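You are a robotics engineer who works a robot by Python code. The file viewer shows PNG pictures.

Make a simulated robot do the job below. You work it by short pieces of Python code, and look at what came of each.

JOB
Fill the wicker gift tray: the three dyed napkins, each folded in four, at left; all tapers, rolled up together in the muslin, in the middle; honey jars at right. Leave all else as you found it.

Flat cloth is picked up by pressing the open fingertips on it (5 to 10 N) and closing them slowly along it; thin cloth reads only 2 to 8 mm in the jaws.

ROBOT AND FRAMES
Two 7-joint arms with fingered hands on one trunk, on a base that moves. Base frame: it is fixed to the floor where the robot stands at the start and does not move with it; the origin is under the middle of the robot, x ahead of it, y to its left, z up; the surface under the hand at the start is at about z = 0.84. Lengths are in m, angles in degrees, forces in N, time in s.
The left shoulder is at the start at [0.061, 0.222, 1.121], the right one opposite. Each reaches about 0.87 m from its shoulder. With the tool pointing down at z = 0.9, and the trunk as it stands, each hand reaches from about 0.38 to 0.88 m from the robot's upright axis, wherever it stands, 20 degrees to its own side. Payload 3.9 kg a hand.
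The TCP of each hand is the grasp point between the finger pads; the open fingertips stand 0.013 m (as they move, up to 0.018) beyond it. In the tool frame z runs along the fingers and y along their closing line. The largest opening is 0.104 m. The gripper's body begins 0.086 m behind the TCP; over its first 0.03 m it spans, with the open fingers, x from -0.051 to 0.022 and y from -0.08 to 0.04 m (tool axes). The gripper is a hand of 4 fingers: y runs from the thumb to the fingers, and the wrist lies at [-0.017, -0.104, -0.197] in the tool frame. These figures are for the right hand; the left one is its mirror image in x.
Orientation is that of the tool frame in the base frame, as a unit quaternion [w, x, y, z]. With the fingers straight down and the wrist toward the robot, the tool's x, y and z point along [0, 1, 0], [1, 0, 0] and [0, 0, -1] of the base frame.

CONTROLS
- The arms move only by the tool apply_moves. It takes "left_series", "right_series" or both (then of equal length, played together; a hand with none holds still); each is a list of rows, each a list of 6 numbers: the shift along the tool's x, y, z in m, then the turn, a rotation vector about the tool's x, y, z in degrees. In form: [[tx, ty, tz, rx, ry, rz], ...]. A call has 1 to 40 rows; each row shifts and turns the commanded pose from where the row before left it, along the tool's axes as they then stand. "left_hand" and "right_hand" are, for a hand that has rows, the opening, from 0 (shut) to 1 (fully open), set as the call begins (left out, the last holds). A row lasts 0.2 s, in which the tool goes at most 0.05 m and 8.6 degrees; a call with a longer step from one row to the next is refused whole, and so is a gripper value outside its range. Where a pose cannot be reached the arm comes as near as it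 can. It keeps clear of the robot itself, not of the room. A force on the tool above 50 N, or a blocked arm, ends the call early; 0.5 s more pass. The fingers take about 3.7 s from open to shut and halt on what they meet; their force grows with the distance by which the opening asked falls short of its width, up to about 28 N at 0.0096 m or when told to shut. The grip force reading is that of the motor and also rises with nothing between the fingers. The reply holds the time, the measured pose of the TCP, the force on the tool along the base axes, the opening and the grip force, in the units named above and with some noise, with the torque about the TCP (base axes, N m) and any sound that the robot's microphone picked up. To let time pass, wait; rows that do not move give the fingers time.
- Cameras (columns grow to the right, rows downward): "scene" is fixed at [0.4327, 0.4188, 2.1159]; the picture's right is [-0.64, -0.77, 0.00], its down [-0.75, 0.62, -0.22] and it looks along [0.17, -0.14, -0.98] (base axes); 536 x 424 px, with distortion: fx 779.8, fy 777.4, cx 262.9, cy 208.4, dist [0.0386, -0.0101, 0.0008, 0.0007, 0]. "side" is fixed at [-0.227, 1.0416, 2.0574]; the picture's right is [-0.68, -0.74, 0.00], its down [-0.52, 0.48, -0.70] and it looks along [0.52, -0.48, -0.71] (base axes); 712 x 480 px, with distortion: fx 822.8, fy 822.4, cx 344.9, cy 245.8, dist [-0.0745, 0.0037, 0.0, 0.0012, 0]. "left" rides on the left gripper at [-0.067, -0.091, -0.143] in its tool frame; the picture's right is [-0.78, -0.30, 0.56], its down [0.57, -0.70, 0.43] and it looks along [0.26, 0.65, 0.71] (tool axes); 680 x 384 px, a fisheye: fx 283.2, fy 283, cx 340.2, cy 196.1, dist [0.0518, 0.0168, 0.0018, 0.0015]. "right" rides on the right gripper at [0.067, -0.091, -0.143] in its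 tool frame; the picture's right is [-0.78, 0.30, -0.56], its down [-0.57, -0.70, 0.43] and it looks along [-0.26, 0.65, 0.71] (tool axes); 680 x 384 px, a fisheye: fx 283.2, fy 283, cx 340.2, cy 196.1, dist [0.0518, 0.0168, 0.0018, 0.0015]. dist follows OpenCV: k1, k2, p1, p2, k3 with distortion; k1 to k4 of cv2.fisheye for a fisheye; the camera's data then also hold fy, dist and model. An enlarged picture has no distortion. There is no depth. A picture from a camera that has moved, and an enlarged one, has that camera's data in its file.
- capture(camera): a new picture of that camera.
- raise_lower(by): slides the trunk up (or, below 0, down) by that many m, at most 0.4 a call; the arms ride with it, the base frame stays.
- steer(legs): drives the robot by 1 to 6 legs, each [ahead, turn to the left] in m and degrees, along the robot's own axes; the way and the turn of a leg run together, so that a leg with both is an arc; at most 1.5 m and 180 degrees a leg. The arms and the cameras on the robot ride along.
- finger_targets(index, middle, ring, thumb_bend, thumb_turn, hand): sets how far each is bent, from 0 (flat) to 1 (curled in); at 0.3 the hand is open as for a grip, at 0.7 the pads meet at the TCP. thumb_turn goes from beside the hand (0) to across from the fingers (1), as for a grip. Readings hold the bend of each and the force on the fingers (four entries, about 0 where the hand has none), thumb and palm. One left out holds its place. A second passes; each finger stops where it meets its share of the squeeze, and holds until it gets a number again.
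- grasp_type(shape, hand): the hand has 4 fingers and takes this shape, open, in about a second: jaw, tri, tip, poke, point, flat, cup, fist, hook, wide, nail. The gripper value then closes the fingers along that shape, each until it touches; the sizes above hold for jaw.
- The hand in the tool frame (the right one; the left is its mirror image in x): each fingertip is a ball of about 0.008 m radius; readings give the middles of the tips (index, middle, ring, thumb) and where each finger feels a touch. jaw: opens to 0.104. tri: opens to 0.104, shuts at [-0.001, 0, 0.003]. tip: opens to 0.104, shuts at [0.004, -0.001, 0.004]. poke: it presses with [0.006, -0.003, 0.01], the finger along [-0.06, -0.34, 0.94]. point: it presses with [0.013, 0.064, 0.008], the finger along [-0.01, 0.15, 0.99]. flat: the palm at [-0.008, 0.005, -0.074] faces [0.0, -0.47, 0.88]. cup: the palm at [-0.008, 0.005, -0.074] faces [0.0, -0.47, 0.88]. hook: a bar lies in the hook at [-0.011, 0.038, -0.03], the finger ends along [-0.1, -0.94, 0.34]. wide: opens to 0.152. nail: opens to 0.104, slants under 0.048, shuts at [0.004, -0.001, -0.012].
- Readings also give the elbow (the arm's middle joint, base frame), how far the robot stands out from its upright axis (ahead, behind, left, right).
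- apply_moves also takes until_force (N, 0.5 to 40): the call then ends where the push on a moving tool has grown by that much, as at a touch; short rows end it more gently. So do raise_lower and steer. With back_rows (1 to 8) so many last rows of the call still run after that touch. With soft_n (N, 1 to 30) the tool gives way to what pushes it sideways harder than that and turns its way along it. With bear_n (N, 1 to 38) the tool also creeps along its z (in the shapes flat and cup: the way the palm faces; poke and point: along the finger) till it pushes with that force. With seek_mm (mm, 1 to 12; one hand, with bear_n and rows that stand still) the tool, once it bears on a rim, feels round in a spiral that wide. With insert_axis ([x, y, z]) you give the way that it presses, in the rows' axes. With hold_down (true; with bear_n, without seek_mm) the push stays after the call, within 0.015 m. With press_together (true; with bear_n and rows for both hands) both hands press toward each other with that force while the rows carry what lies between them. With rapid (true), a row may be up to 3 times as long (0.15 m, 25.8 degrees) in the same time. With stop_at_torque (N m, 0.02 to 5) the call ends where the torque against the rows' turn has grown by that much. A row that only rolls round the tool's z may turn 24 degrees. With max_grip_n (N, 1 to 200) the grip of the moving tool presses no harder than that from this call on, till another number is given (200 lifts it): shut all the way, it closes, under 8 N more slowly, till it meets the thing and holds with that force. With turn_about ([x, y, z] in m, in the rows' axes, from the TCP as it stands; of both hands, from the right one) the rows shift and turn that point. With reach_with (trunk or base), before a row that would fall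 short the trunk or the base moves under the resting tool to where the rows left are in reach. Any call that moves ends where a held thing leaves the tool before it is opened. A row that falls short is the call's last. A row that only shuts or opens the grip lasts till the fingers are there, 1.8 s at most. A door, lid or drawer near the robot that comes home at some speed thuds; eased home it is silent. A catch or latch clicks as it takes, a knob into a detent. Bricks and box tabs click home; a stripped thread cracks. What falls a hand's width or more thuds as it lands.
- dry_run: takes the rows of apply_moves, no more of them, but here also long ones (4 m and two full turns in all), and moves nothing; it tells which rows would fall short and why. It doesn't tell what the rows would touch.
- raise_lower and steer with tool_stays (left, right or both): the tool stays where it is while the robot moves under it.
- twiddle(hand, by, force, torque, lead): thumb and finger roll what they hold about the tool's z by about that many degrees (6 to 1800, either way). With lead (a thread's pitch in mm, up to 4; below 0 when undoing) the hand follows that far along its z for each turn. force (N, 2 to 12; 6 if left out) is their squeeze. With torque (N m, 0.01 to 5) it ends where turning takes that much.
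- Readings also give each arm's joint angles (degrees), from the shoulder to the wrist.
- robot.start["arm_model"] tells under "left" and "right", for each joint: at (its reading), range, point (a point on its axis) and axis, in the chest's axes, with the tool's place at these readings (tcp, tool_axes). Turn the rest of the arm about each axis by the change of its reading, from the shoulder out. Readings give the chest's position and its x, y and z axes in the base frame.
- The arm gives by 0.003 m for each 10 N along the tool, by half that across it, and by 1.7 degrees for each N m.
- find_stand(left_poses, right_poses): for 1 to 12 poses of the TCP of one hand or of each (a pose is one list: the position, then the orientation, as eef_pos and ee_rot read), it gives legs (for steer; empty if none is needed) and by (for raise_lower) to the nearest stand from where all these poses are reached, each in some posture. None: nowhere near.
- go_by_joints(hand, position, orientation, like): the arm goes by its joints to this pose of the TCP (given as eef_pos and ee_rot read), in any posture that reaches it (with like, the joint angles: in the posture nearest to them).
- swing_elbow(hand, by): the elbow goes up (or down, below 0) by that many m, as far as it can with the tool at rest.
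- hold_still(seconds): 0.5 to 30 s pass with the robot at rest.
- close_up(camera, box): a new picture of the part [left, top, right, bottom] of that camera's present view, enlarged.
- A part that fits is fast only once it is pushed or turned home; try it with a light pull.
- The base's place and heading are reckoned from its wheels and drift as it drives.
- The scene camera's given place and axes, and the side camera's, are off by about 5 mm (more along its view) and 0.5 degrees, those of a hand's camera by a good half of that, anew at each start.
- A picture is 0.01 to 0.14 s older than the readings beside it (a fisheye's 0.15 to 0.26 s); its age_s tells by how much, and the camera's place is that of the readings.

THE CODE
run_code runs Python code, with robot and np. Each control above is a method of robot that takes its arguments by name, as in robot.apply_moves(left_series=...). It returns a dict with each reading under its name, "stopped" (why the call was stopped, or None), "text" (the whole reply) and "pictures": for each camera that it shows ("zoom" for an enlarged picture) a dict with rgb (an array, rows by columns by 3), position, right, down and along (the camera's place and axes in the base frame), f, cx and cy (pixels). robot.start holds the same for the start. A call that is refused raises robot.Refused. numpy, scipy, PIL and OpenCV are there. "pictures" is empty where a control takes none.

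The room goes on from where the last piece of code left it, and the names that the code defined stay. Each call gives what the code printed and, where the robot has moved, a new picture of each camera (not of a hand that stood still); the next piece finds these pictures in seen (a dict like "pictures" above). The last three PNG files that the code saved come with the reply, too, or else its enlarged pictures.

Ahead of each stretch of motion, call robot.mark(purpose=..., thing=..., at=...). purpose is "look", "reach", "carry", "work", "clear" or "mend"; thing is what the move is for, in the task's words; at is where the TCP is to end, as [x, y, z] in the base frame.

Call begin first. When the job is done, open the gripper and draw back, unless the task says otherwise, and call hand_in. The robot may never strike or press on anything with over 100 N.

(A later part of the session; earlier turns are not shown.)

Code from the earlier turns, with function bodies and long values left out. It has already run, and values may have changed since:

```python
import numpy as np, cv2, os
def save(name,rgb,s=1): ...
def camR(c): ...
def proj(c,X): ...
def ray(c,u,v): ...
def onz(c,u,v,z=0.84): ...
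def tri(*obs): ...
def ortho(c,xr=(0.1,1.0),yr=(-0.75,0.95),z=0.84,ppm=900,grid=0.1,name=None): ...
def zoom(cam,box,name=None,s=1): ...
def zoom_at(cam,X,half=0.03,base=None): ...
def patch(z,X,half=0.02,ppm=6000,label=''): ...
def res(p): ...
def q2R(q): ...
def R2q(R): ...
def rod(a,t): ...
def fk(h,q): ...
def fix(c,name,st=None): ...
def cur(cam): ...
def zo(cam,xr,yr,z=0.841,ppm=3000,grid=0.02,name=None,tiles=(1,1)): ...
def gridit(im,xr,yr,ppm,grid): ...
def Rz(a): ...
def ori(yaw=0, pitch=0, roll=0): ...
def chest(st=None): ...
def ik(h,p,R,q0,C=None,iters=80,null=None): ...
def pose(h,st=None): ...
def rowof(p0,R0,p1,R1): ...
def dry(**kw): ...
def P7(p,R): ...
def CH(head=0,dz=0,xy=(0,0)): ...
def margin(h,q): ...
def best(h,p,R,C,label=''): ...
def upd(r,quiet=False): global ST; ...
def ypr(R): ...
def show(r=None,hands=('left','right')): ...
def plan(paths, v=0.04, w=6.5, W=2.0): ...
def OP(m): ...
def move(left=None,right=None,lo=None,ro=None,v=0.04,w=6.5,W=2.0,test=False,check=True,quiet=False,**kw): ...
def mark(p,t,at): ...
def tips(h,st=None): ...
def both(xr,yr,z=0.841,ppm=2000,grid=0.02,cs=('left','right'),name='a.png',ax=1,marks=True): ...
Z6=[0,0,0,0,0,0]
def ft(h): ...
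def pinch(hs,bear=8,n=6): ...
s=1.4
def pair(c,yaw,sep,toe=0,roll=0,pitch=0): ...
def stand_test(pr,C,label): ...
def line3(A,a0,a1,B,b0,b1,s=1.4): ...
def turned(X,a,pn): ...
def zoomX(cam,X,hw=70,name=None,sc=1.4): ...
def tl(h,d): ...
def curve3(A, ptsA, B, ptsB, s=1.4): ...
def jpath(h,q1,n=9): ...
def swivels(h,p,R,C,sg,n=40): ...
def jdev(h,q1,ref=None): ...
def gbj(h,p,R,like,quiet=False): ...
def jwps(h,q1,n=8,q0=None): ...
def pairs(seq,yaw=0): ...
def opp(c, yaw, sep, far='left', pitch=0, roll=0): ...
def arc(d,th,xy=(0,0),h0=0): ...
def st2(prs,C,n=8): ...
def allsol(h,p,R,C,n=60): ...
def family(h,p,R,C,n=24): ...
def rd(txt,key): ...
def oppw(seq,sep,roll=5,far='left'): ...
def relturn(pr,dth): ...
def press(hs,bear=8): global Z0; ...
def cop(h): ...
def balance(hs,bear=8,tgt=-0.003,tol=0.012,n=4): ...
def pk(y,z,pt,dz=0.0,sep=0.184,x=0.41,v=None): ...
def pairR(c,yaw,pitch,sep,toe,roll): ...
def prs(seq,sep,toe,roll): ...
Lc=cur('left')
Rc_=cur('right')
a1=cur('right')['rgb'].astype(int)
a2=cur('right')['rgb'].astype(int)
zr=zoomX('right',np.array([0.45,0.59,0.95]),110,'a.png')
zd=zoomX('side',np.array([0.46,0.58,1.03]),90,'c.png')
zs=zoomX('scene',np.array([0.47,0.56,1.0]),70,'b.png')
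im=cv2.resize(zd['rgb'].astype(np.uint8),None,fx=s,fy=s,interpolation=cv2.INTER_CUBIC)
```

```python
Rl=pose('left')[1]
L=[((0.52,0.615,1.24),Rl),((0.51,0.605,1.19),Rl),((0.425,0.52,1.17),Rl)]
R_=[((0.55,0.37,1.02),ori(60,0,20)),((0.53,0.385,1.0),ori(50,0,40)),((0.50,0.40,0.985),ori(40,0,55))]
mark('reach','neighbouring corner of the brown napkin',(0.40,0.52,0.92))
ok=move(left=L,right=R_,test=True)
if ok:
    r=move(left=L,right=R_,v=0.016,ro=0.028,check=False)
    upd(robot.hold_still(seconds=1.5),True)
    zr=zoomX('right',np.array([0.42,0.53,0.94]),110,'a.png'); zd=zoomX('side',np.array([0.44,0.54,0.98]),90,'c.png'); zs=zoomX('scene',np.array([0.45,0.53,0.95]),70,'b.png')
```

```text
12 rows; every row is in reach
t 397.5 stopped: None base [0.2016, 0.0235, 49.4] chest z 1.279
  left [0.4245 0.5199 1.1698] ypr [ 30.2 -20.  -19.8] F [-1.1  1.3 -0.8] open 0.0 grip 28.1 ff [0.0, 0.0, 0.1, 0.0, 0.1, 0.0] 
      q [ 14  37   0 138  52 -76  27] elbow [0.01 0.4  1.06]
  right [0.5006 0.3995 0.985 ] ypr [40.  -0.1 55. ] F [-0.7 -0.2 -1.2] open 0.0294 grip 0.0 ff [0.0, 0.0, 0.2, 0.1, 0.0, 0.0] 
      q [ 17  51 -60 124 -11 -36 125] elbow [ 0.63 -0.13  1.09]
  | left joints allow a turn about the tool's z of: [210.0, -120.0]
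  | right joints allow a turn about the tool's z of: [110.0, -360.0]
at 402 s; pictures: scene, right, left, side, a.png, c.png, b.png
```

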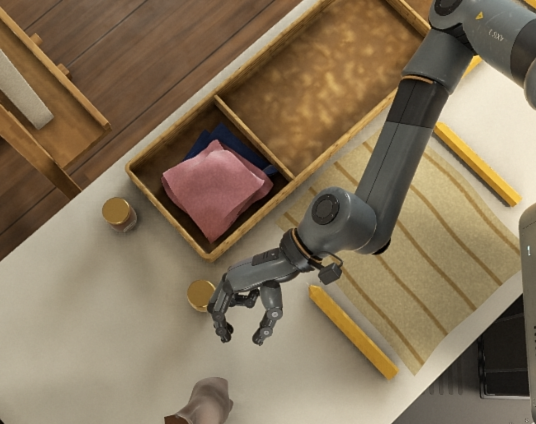

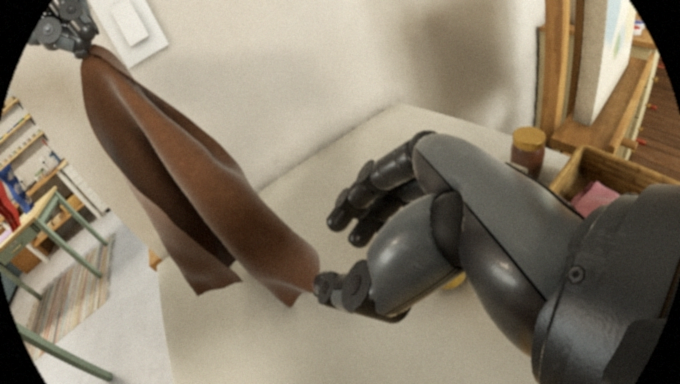

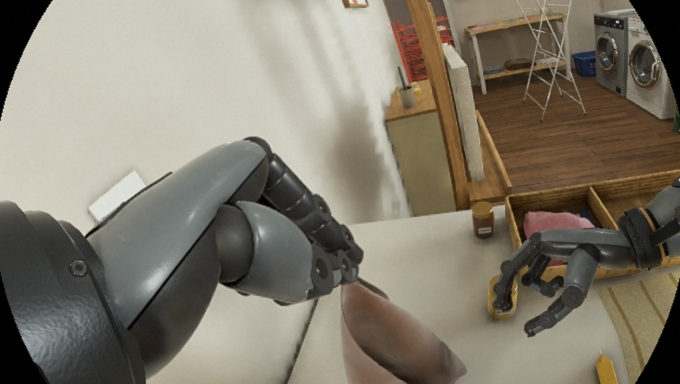

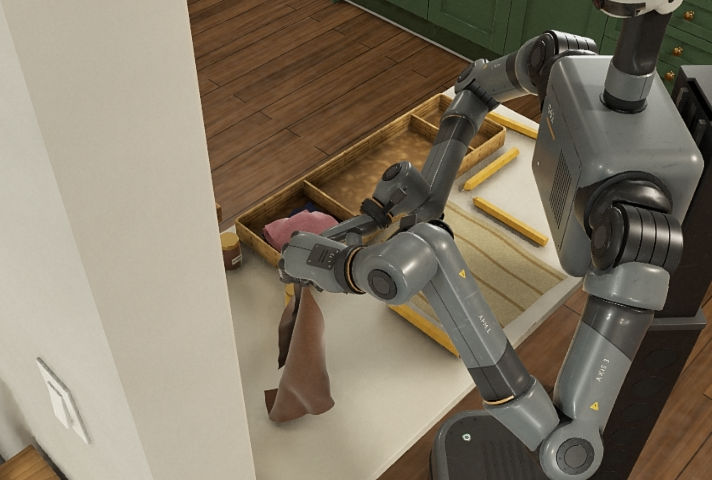

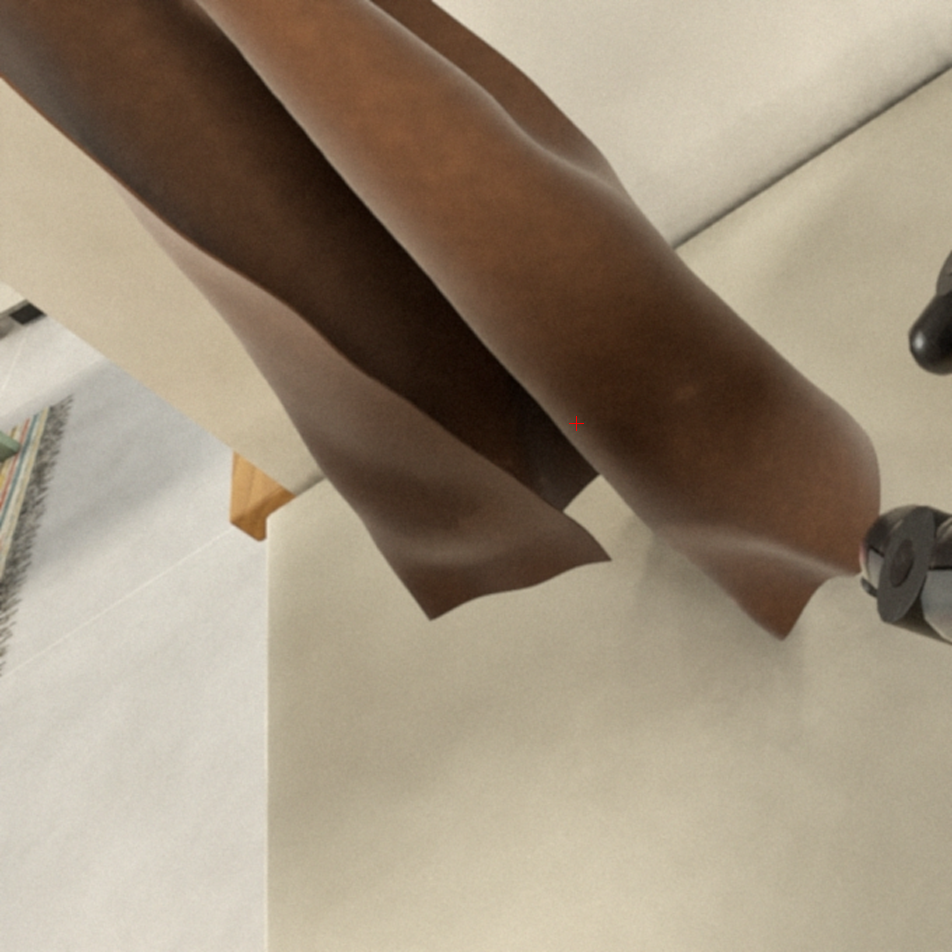

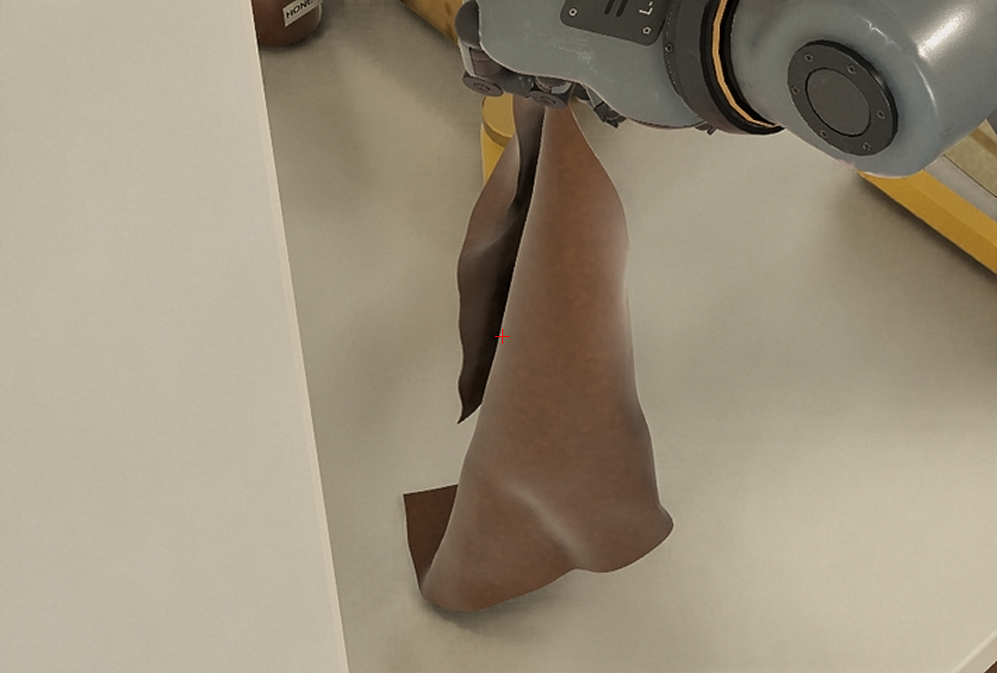

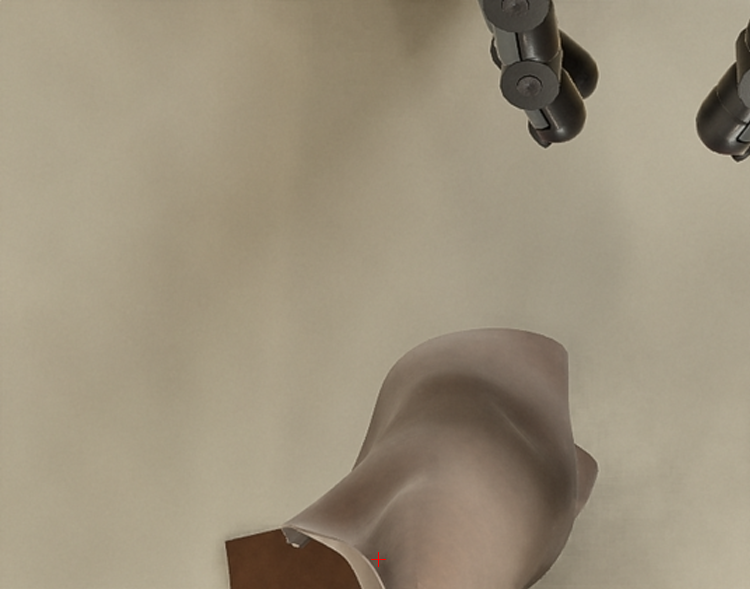

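```python
print('fold',tri((zr,431/s,619/s),(zd,672/s,527/s)))
print('tail kink',tri((zr,783/s,639/s),(zs,597/s,465/s)))
A=pose('left')[0]
def along(z,a,ts):
    o=z['position']; d=onz(z,a[0]/s,a[1]/s,0.85)-o; d/=np.linalg.norm(d); return [o+t*d for t in ts]
im=cv2.resize(zd['rgb'].astype(np.uint8),None,fx=s,fy=s,interpolation=cv2.INTER_CUBIC)
ts=np.arange(0.26,0.40,0.02)
for X,t in zip(along(zr,(610,560),ts),ts):
    uv=proj(zd,X)[0]*s; cv2.circle(im,(int(uv[0]),int(uv[1])),2,(0,255,0),-1); print(round(t,2),np.round(X,3),round(np.linalg.norm(X-A),3),np.round(uv))
save('a.png',im)
Lc=cur('left'); print('A in right cam',proj(cur('right'),A))
```

```text
fold (array([0.3503, 0.5221, 0.9132]), [0.0015, 0.0015])
tail kink (array([0.4325, 0.4736, 0.8642]), [0.0013, 0.0013])
0.26 [0.419 0.463 0.947] 0.23 [663. 318.]
0.28 [0.415 0.478 0.933] 0.24 [647. 359.]
0.3 [0.41  0.492 0.92 ] 0.252 [631. 399.]
0.32 [0.405 0.506 0.907] 0.264 [615. 440.]
0.34 [0.401 0.52  0.893] 0.278 [599. 480.]
0.36 [0.396 0.534 0.88 ] 0.292 [583. 520.]
0.38 [0.391 0.548 0.867] 0.306 [567. 561.]
0.4 [0.386 0.562 0.853] 0.322 [551. 601.]
A in right cam [[81.2214 38.6965]]
at 402 s; pictures: a.png
```

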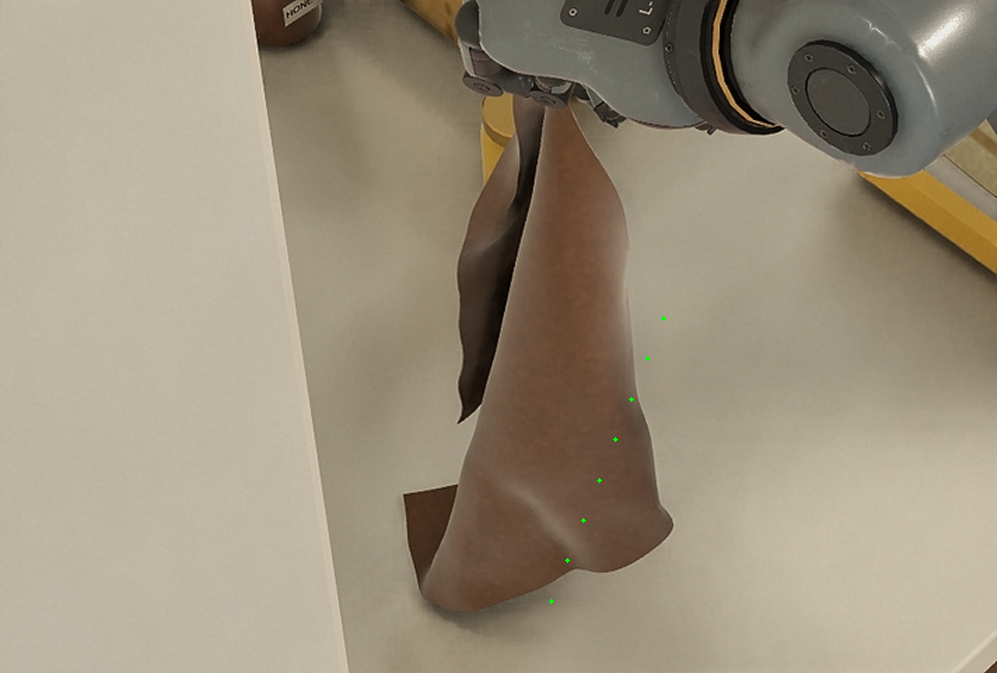

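```python
Rl=pose('left')[1]
L=[((0.515,0.55,1.172),Rl),((0.512,0.55,1.118),Rl),((0.42,0.52,1.12),Rl)]
r=move(left=L,v=0.016)
upd(robot.hold_still(seconds=1.0),True)
zr=zoomX('right',np.array([0.42,0.52,0.90]),110,'a.png'); zd=zoomX('side',np.array([0.44,0.54,0.95]),90,'c.png'); zs=zoomX('scene',np.array([0.45,0.53,0.92]),70,'b.png')
```

```text
t 406.2 stopped: None base [0.2016, 0.0235, 49.4] chest z 1.2798
  left [0.4202 0.5194 1.12  ] ypr [ 30.3 -20.1 -19.9] F [-1.   1.4 -1. ] open 0.0 grip 28.5 ff [0.0, 0.0, 0.0, 0.1, 0.0, 0.1] 
      q [  6  36  -3 137  49 -69  23] elbow [-0.01  0.38  1.05]
  | left joints allow a turn about the tool's z of: [210.0, -70.0]
at 408 s; pictures: scene, left, side, a.png, c.png, b.png
```

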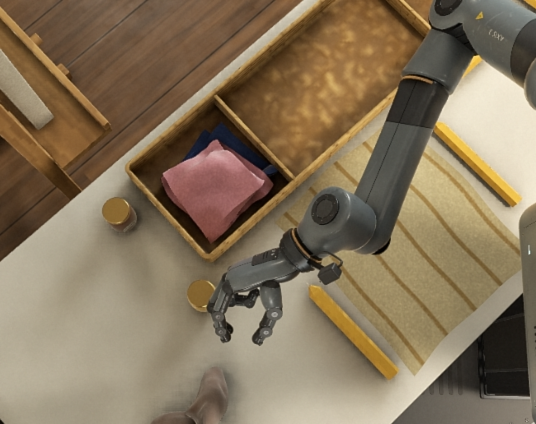

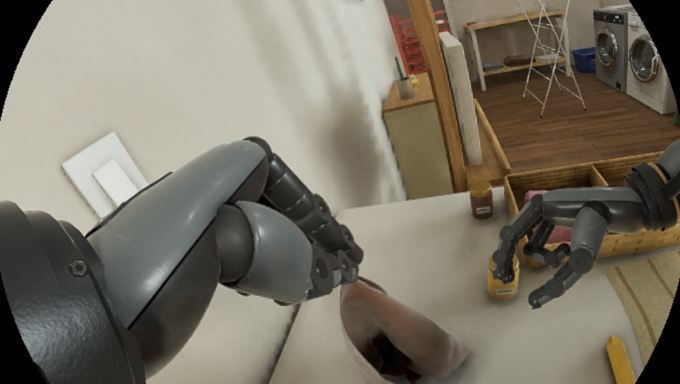

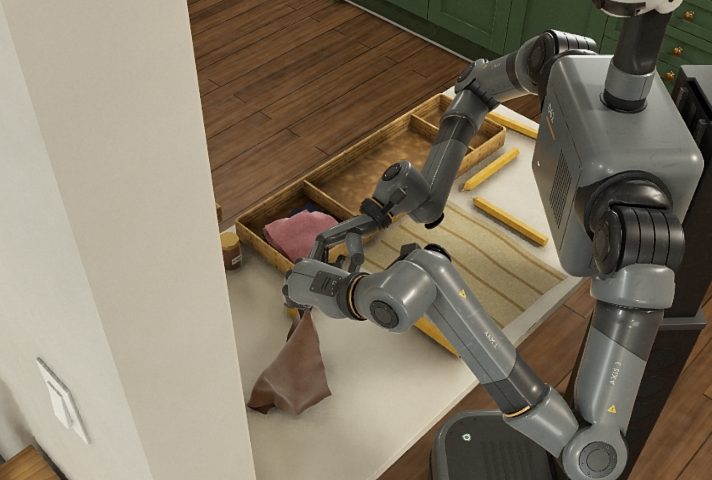

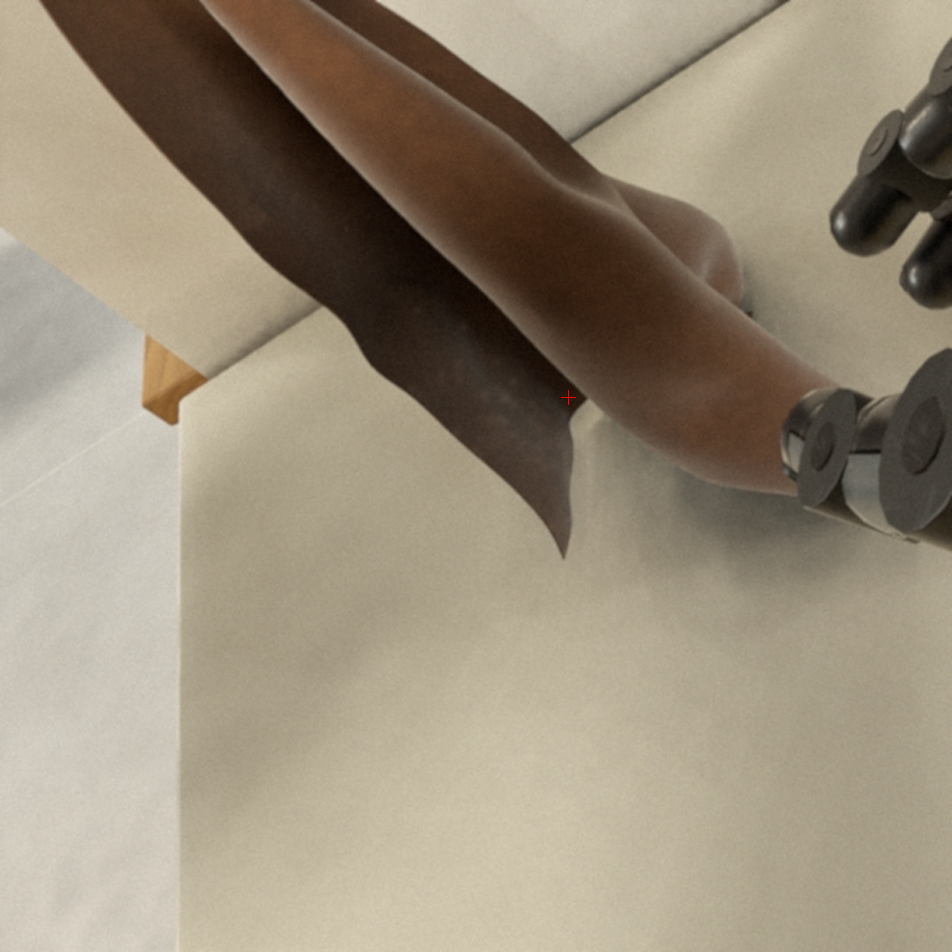

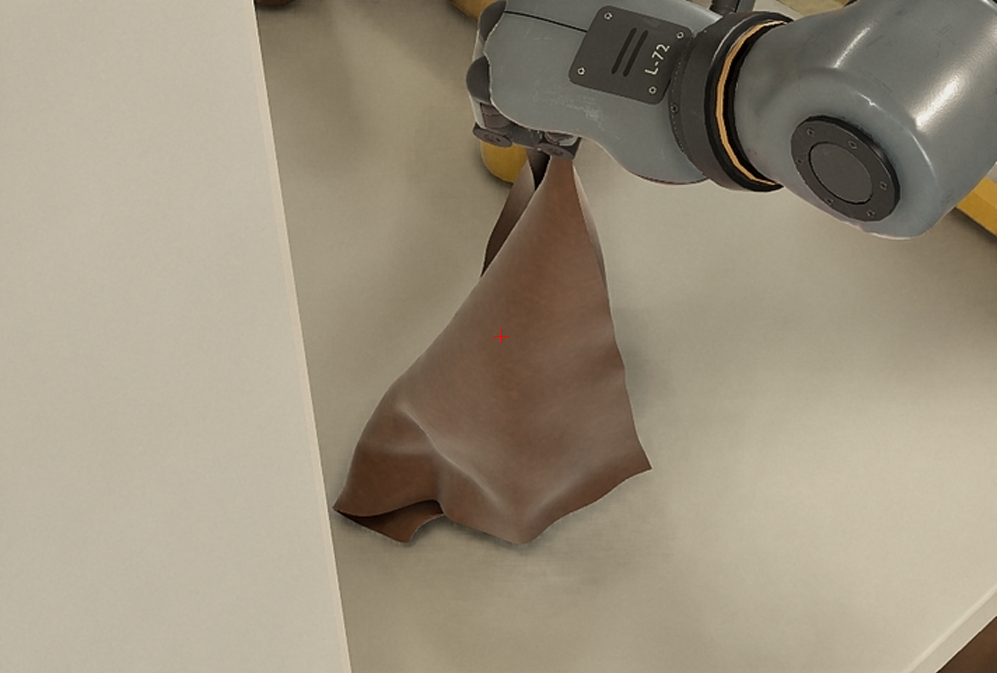

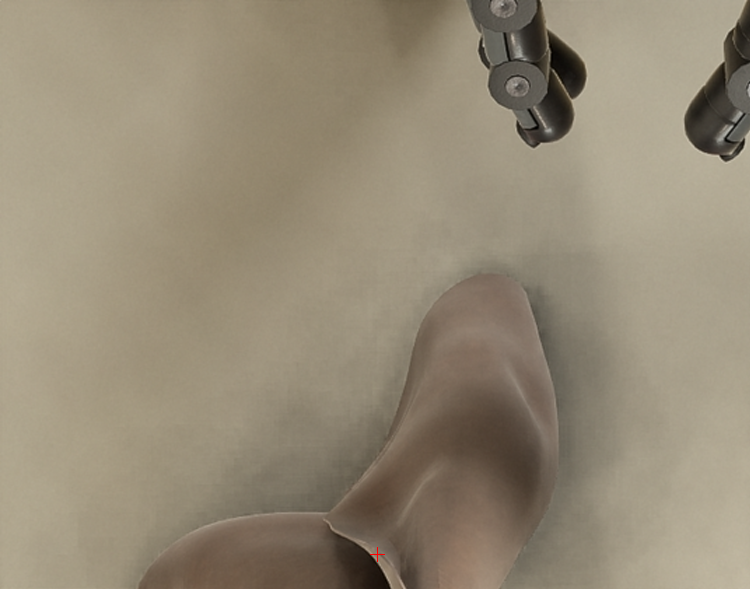

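```python
B,e=tri((zr,564/s,558/s),(zd,651/s,468/s)); print(B,e,np.linalg.norm(B-pose('left')[0]))
print('edge'); 
for r_ in curve3(zr,[(545,520),(510,480),(440,420),(370,360),(330,308),(250,240)],zd,[(651,468),(637,435),(625,385),(622,355),(610,320),(606,280),(592,230)]): print(r_)
print('hem')
for r_ in curve3(zd,[(620,482),(590,503),(555,522),(527,543)],zr,[(564,558),(570,520),(571,480),(572,440),(569,420),(585,400)]): print(r_)
print('main flute tip',onz(zs,490/s,272/s,0.85),onz(zs,557/s,440/s,0.88))
```

```text
[0.3887 0.4979 0.8619] [0.0012, 0.0012] 0.2609146284183565
edge
(array([0.3945, 0.4994, 0.8814]), [0.0001, 0.0001])
(array([0.3959, 0.5018, 0.9026]), [0.0001, 0.0001])
(array([0.3934, 0.5078, 0.9327]), [0.0001, 0.0001])
(array([0.3923, 0.5109, 0.9616]), [0.0001, 0.0001])
(array([0.3945, 0.5138, 0.9803]), [0.0001, 0.0001])
(array([0.3929, 0.5171, 1.0067]), [0.0001, 0.0001])
hem
(array([0.3932, 0.5117, 0.8584]), [0.0001, 0.0001])
(array([0.3961, 0.5279, 0.8542]), [0.0001, 0.0001])
(array([0.4004, 0.5459, 0.8519]), [0.0001, 0.0001])
(array([0.4022, 0.5614, 0.8482]), [0.0001, 0.0001])
main flute tip [0.4923 0.4603 0.85  ] [0.442  0.4745 0.88  ]
at 408 s; pictures: none, as the robot has not moved
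```

```python
Rg=ori(-6,0,62); Pg=np.array([0.3952,0.5125,0.8825]); 
R_=[((0.43,0.405,0.95),ori(10,0,60)),(Pg-0.05*Rg[:,2],Rg)]
ok=move(right=R_+[(Pg,Rg)],test=True)
if ok:
    r=move(right=R_,v=0.03,ro=0.024,check=False)
    zr=zoomX('right',Pg,80,'a.png'); zd=zoomX('side',Pg,55,'c.png')
```

```text
11 rows; right hand would fall short: row 10 (row 10: the arm would meet the robot's body; short by 0.006 m and 0.0 degrees; the last pose is in reach with the trunk moved by -0.05 m; with reach_with the robot looks for a place from which the rows are in reach)
at 408 s; pictures: scene, side
```

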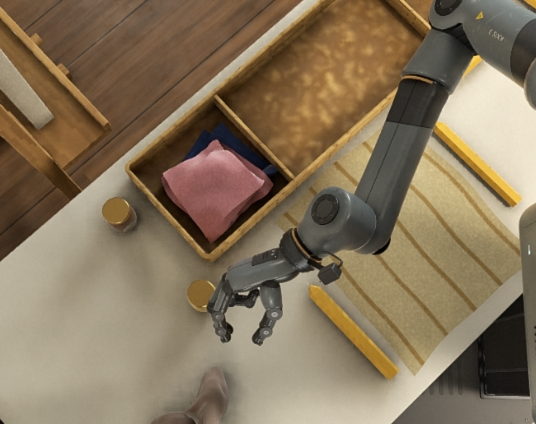

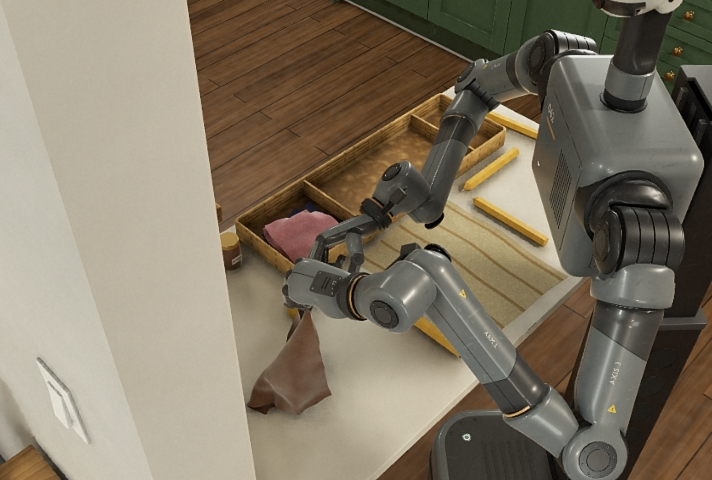

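```python
for yw,rl in ((0,62),(0,68),(5,62),(5,68),(10,62)):
    Rg=ori(yw,0,rl); R_=[((0.43,0.405,0.95),ori(12,0,60)),(Pg-0.05*Rg[:,2],Rg)]
    print(yw,rl,end=' '); ok=move(right=R_+[(Pg+0.005*Rg[:,2],Rg)],test=True)
    if ok: break
if ok:
    r=move(right=R_,v=0.03,ro=0.024,check=False)
    zr=zoomX('right',Pg,80,'a.png'); zd=zoomX('side',Pg,55,'c.png')
```

```text
0 62 10 rows; every row is in reach
t 409.9 stopped: None base [0.2016, 0.0235, 49.4] chest z 1.2794
  right [0.3948 0.4688 0.9056] ypr [ 0.  -0.3 62.1] F [-0.4 -0.5  0.1] open 0.0231 grip 0.1 ff [0.0, 0.0, 0.1, 0.0, 0.1, 0.0] 
      q [  4   1 -66  83 -65 -66 159] elbow [ 0.42 -0.03  0.99]
  | right joints allow a turn about the tool's z of: [20.0, -240.0]
at 410 s; pictures: scene, right, side, a.png, c.png
```

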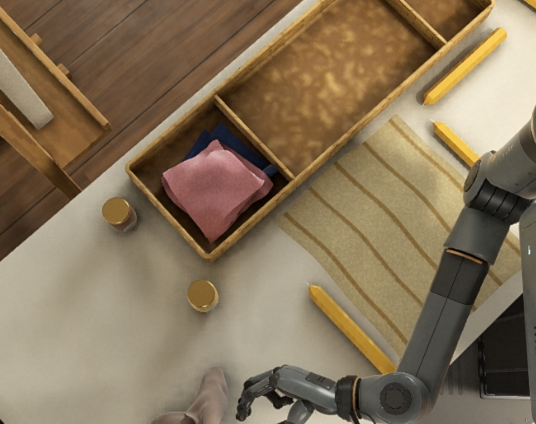

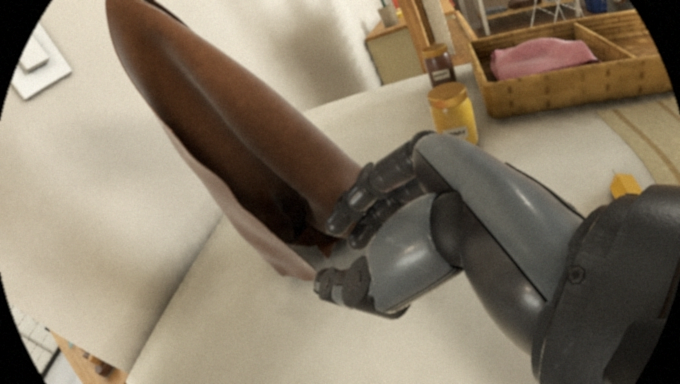

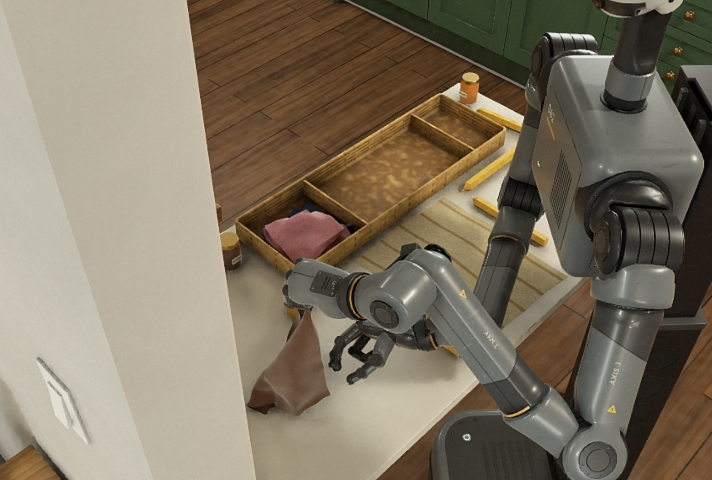

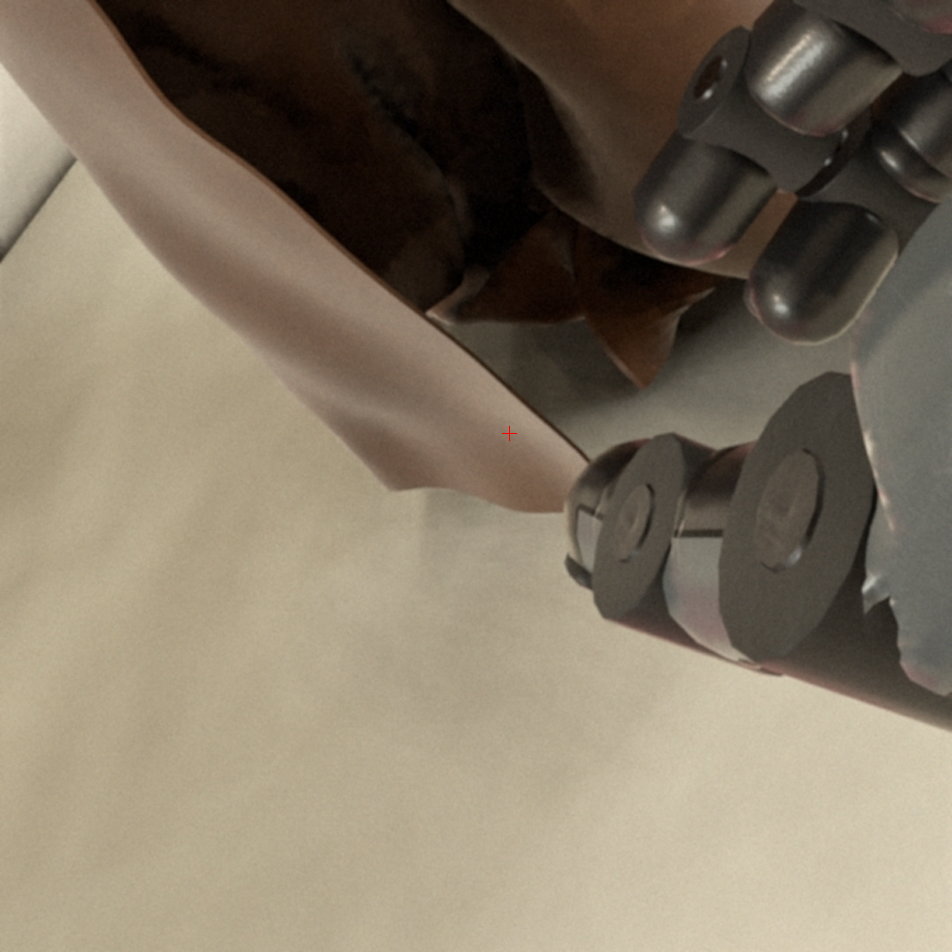

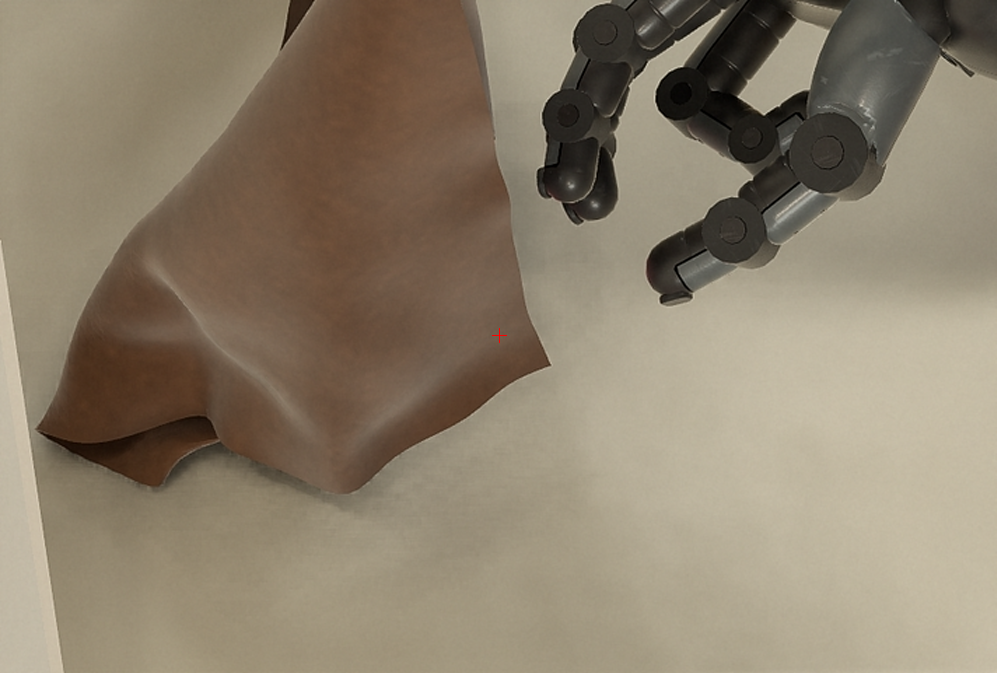

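```python
print(np.round(proj(zd,tips('right'))*s))
for r_ in curve3(zr,[(585,457),(520,395),(440,325),(330,232)],zd,[(550,366),(529,320),(515,250),(509,195),(496,160),(490,100)]): print(r_)
```

```text
[[547. 165.]
 [573. 181.]
 [793. 103.]
 [660. 257.]]
(array([0.3945, 0.5014, 0.8782]), [0.0001, 0.0001])
(array([0.3946, 0.5036, 0.8935]), [0.0001, 0.0001])
(array([0.3939, 0.5062, 0.9102]), [0.0001, 0.0001])
(array([0.3927, 0.509 , 0.9312]), [0.0001, 0.0001])
at 410 s; pictures: none, as the robot has not moved
```

```python
Pg=np.array([0.397,0.516,0.883])
r=move(right=[(Pg,Rg)],v=0.015,quiet=True)
mark('work','take the second corner of the brown napkin',Pg)
zr0=zoomX('right',Pg,80,'a.png')
r=upd(robot.apply_moves(right_series=[Z6]*5,right_hand=0),True); show(None,('right',))
zr=zoomX('right',Pg,80,'b.png'); zd=zoomX('side',Pg,55,'c.png')
```

```text
t 414.5 stopped: None base [0.2016, 0.0235, 49.4] chest z 1.2795
  right [0.397  0.5159 0.8835] ypr [ 0.   0.1 62.3] F [-0.6 -0.2 -0.3] open 0.0 grip 28.3 ff [0.1, 0.0, 0.0, 0.1, 0.0, 0.0] 
      q [ 16  -2 -70  70 -57 -68 168] elbow [0.44 0.03 1.01]
  | right joints allow a turn about the tool's z of: [10.0, -230.0]
at 417 s; pictures: scene, right, side, a.png, b.png, c.png
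```

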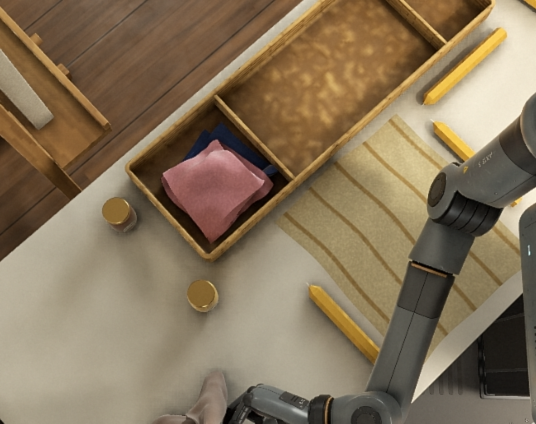

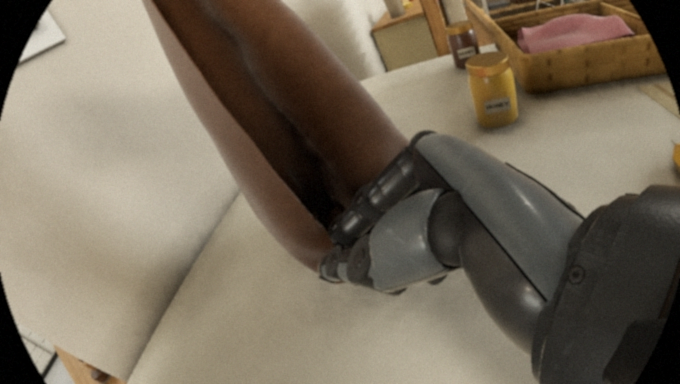

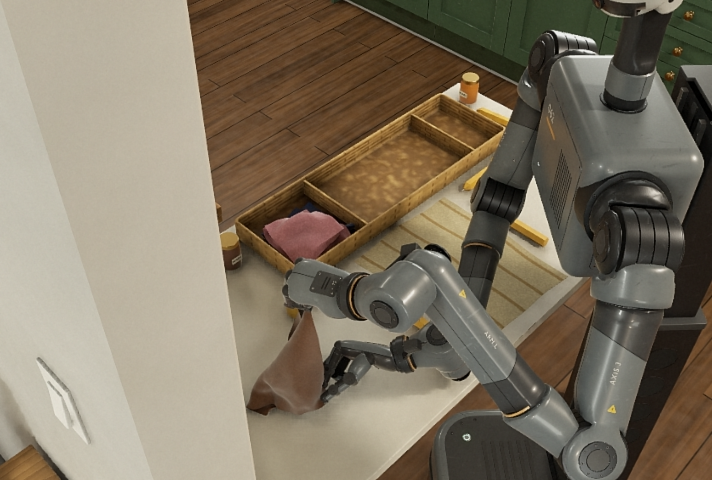

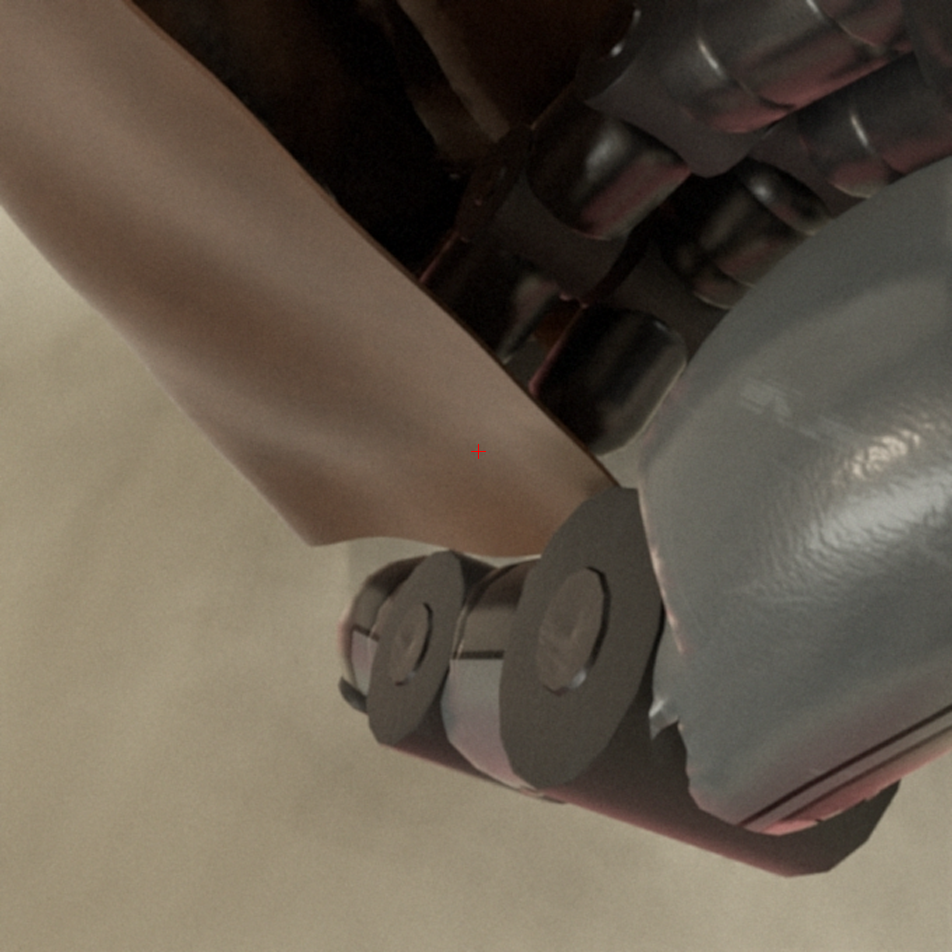

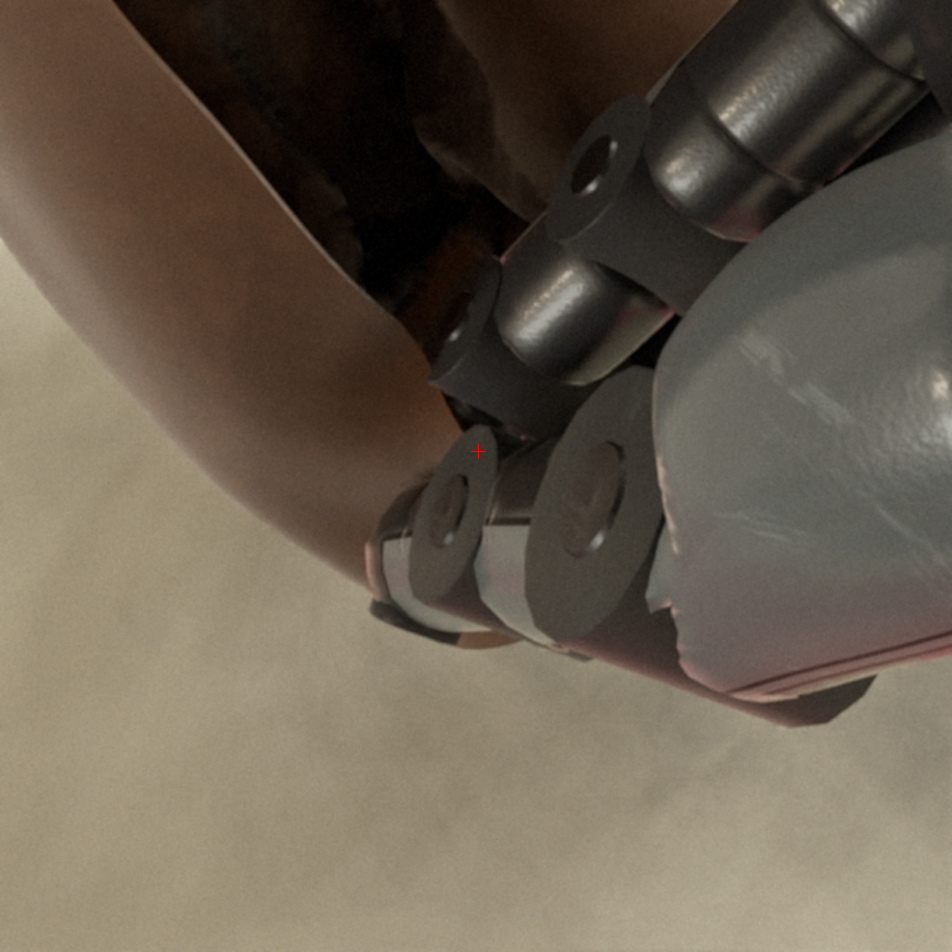

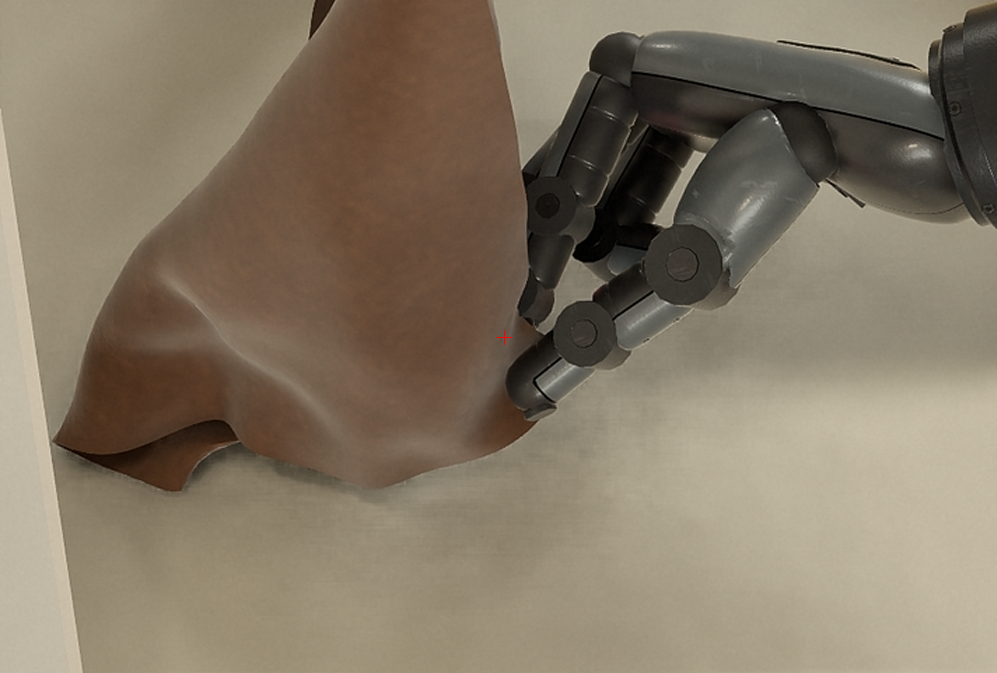

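```python
L=[((0.395,0.535,1.13),ori(40,-15,-18)),((0.335,0.58,1.14),ori(58,-8,-12)),((0.292,0.63,1.14),ori(75,0,-5))]
R_=[((0.455,0.455,0.935),ori(32,0,55)),((0.52,0.52,1.035),ori(68,0,32)),((0.535,0.638,1.14),ori(90,0,6))]
print([round(float(np.linalg.norm(np.array(a[0])-np.array(b[0]))),3) for a,b in zip(L,R_)])
mark('work','open out the brown napkin',(0.41,0.635,1.14))
ok=move(left=L,right=R_,test=True)
if ok:
    r=move(left=L,right=R_,v=0.022,w=5.5,check=False)
    upd(robot.hold_still(seconds=1.0),True)
    zd=zoomX('side',np.array([0.41,0.62,1.0]),110,'c.png')
```

```text
[0.219, 0.221, 0.243]
19 rows; every row is in reach
t 423.3 stopped: None base [0.2016, 0.0235, 49.5] chest z 1.2799
  left [0.292  0.6307 1.1404] ypr [74.9 -0.1 -4.9] F [ 2.1  0.1 -0.3] open 0.0 grip 27.7 ff [0.0, 0.0, 0.1, 0.1, 0.0, 0.1] 
      q [  17   48   -1  131   33 -106   55] elbow [-0.01  0.44  1.11]
  right [0.5349 0.6385 1.1398] ypr [90.   0.2  6.2] F [-3.2 -0.4 -0.7] open 0.0 grip 28.5 ff [0.0, 0.0, 0.0, 0.0, 0.0, 0.0] 
      q [ 98  21 -82  62  94 -50  24] elbow [0.6  0.18 1.34]
  | left joints allow a turn about the tool's z of: [240.0, -100.0]
  | right joints allow a turn about the tool's z of: [70.0, -30.0]
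at 426 s; pictures: scene, right, left, side, c.png
```

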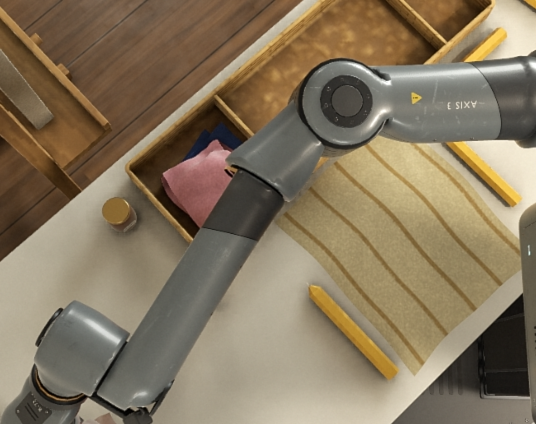

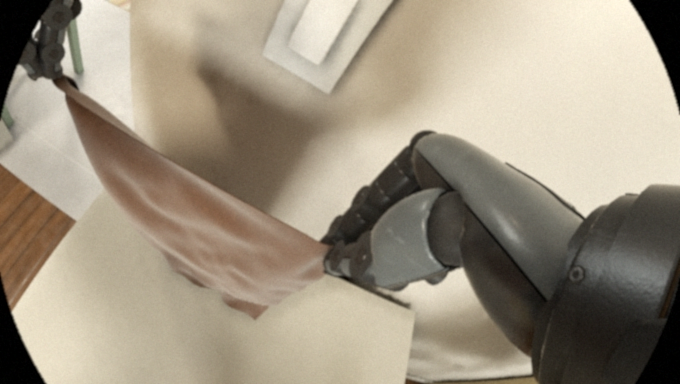

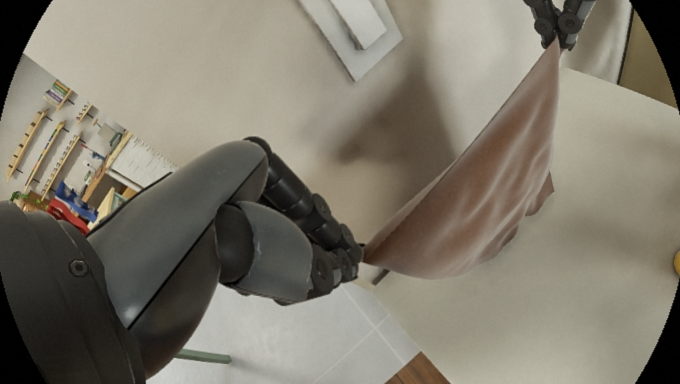

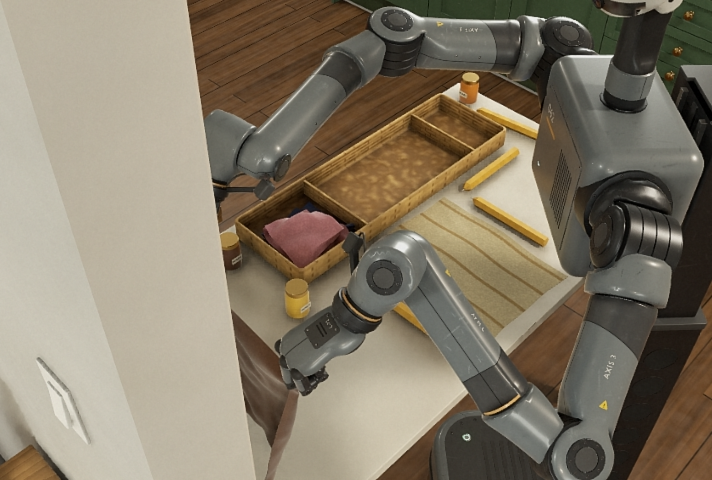

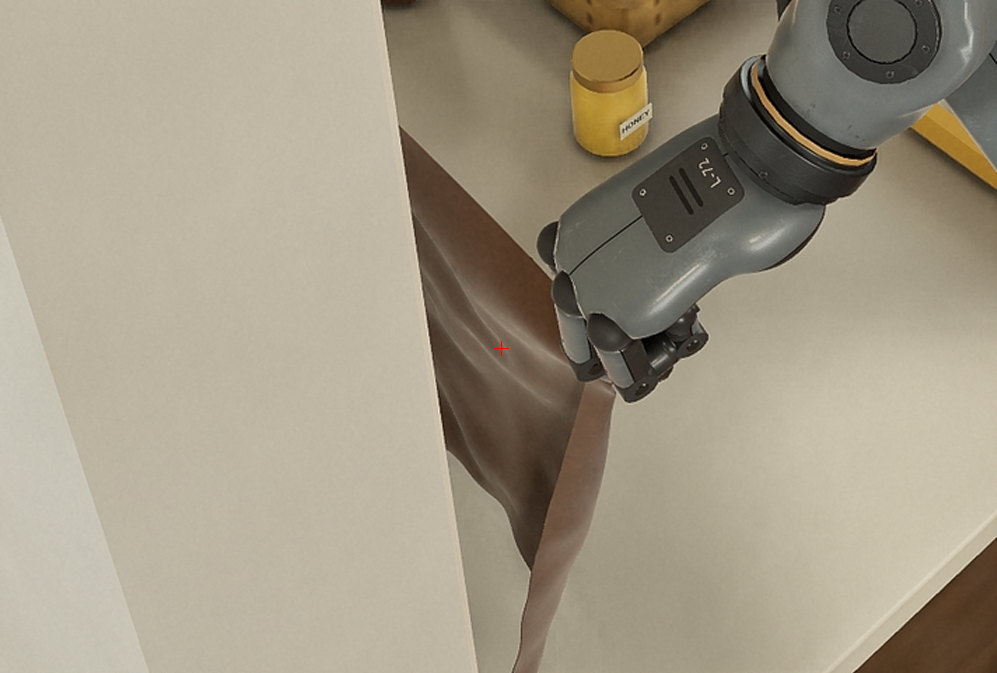

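```python
zr=zoomX('right',np.array([0.41,0.64,0.95]),125,'a.png'); zl=zoomX('left',np.array([0.41,0.64,0.95]),125,'b.png')
zd=fix(zoom('side',[200,330,380,480]),'side'); save('c.png',cv2.resize(zd['rgb'].astype(np.uint8),None,fx=s,fy=s,interpolation=cv2.INTER_CUBIC))
```

```text
at 426 s; pictures: a.png, b.png, c.png
```

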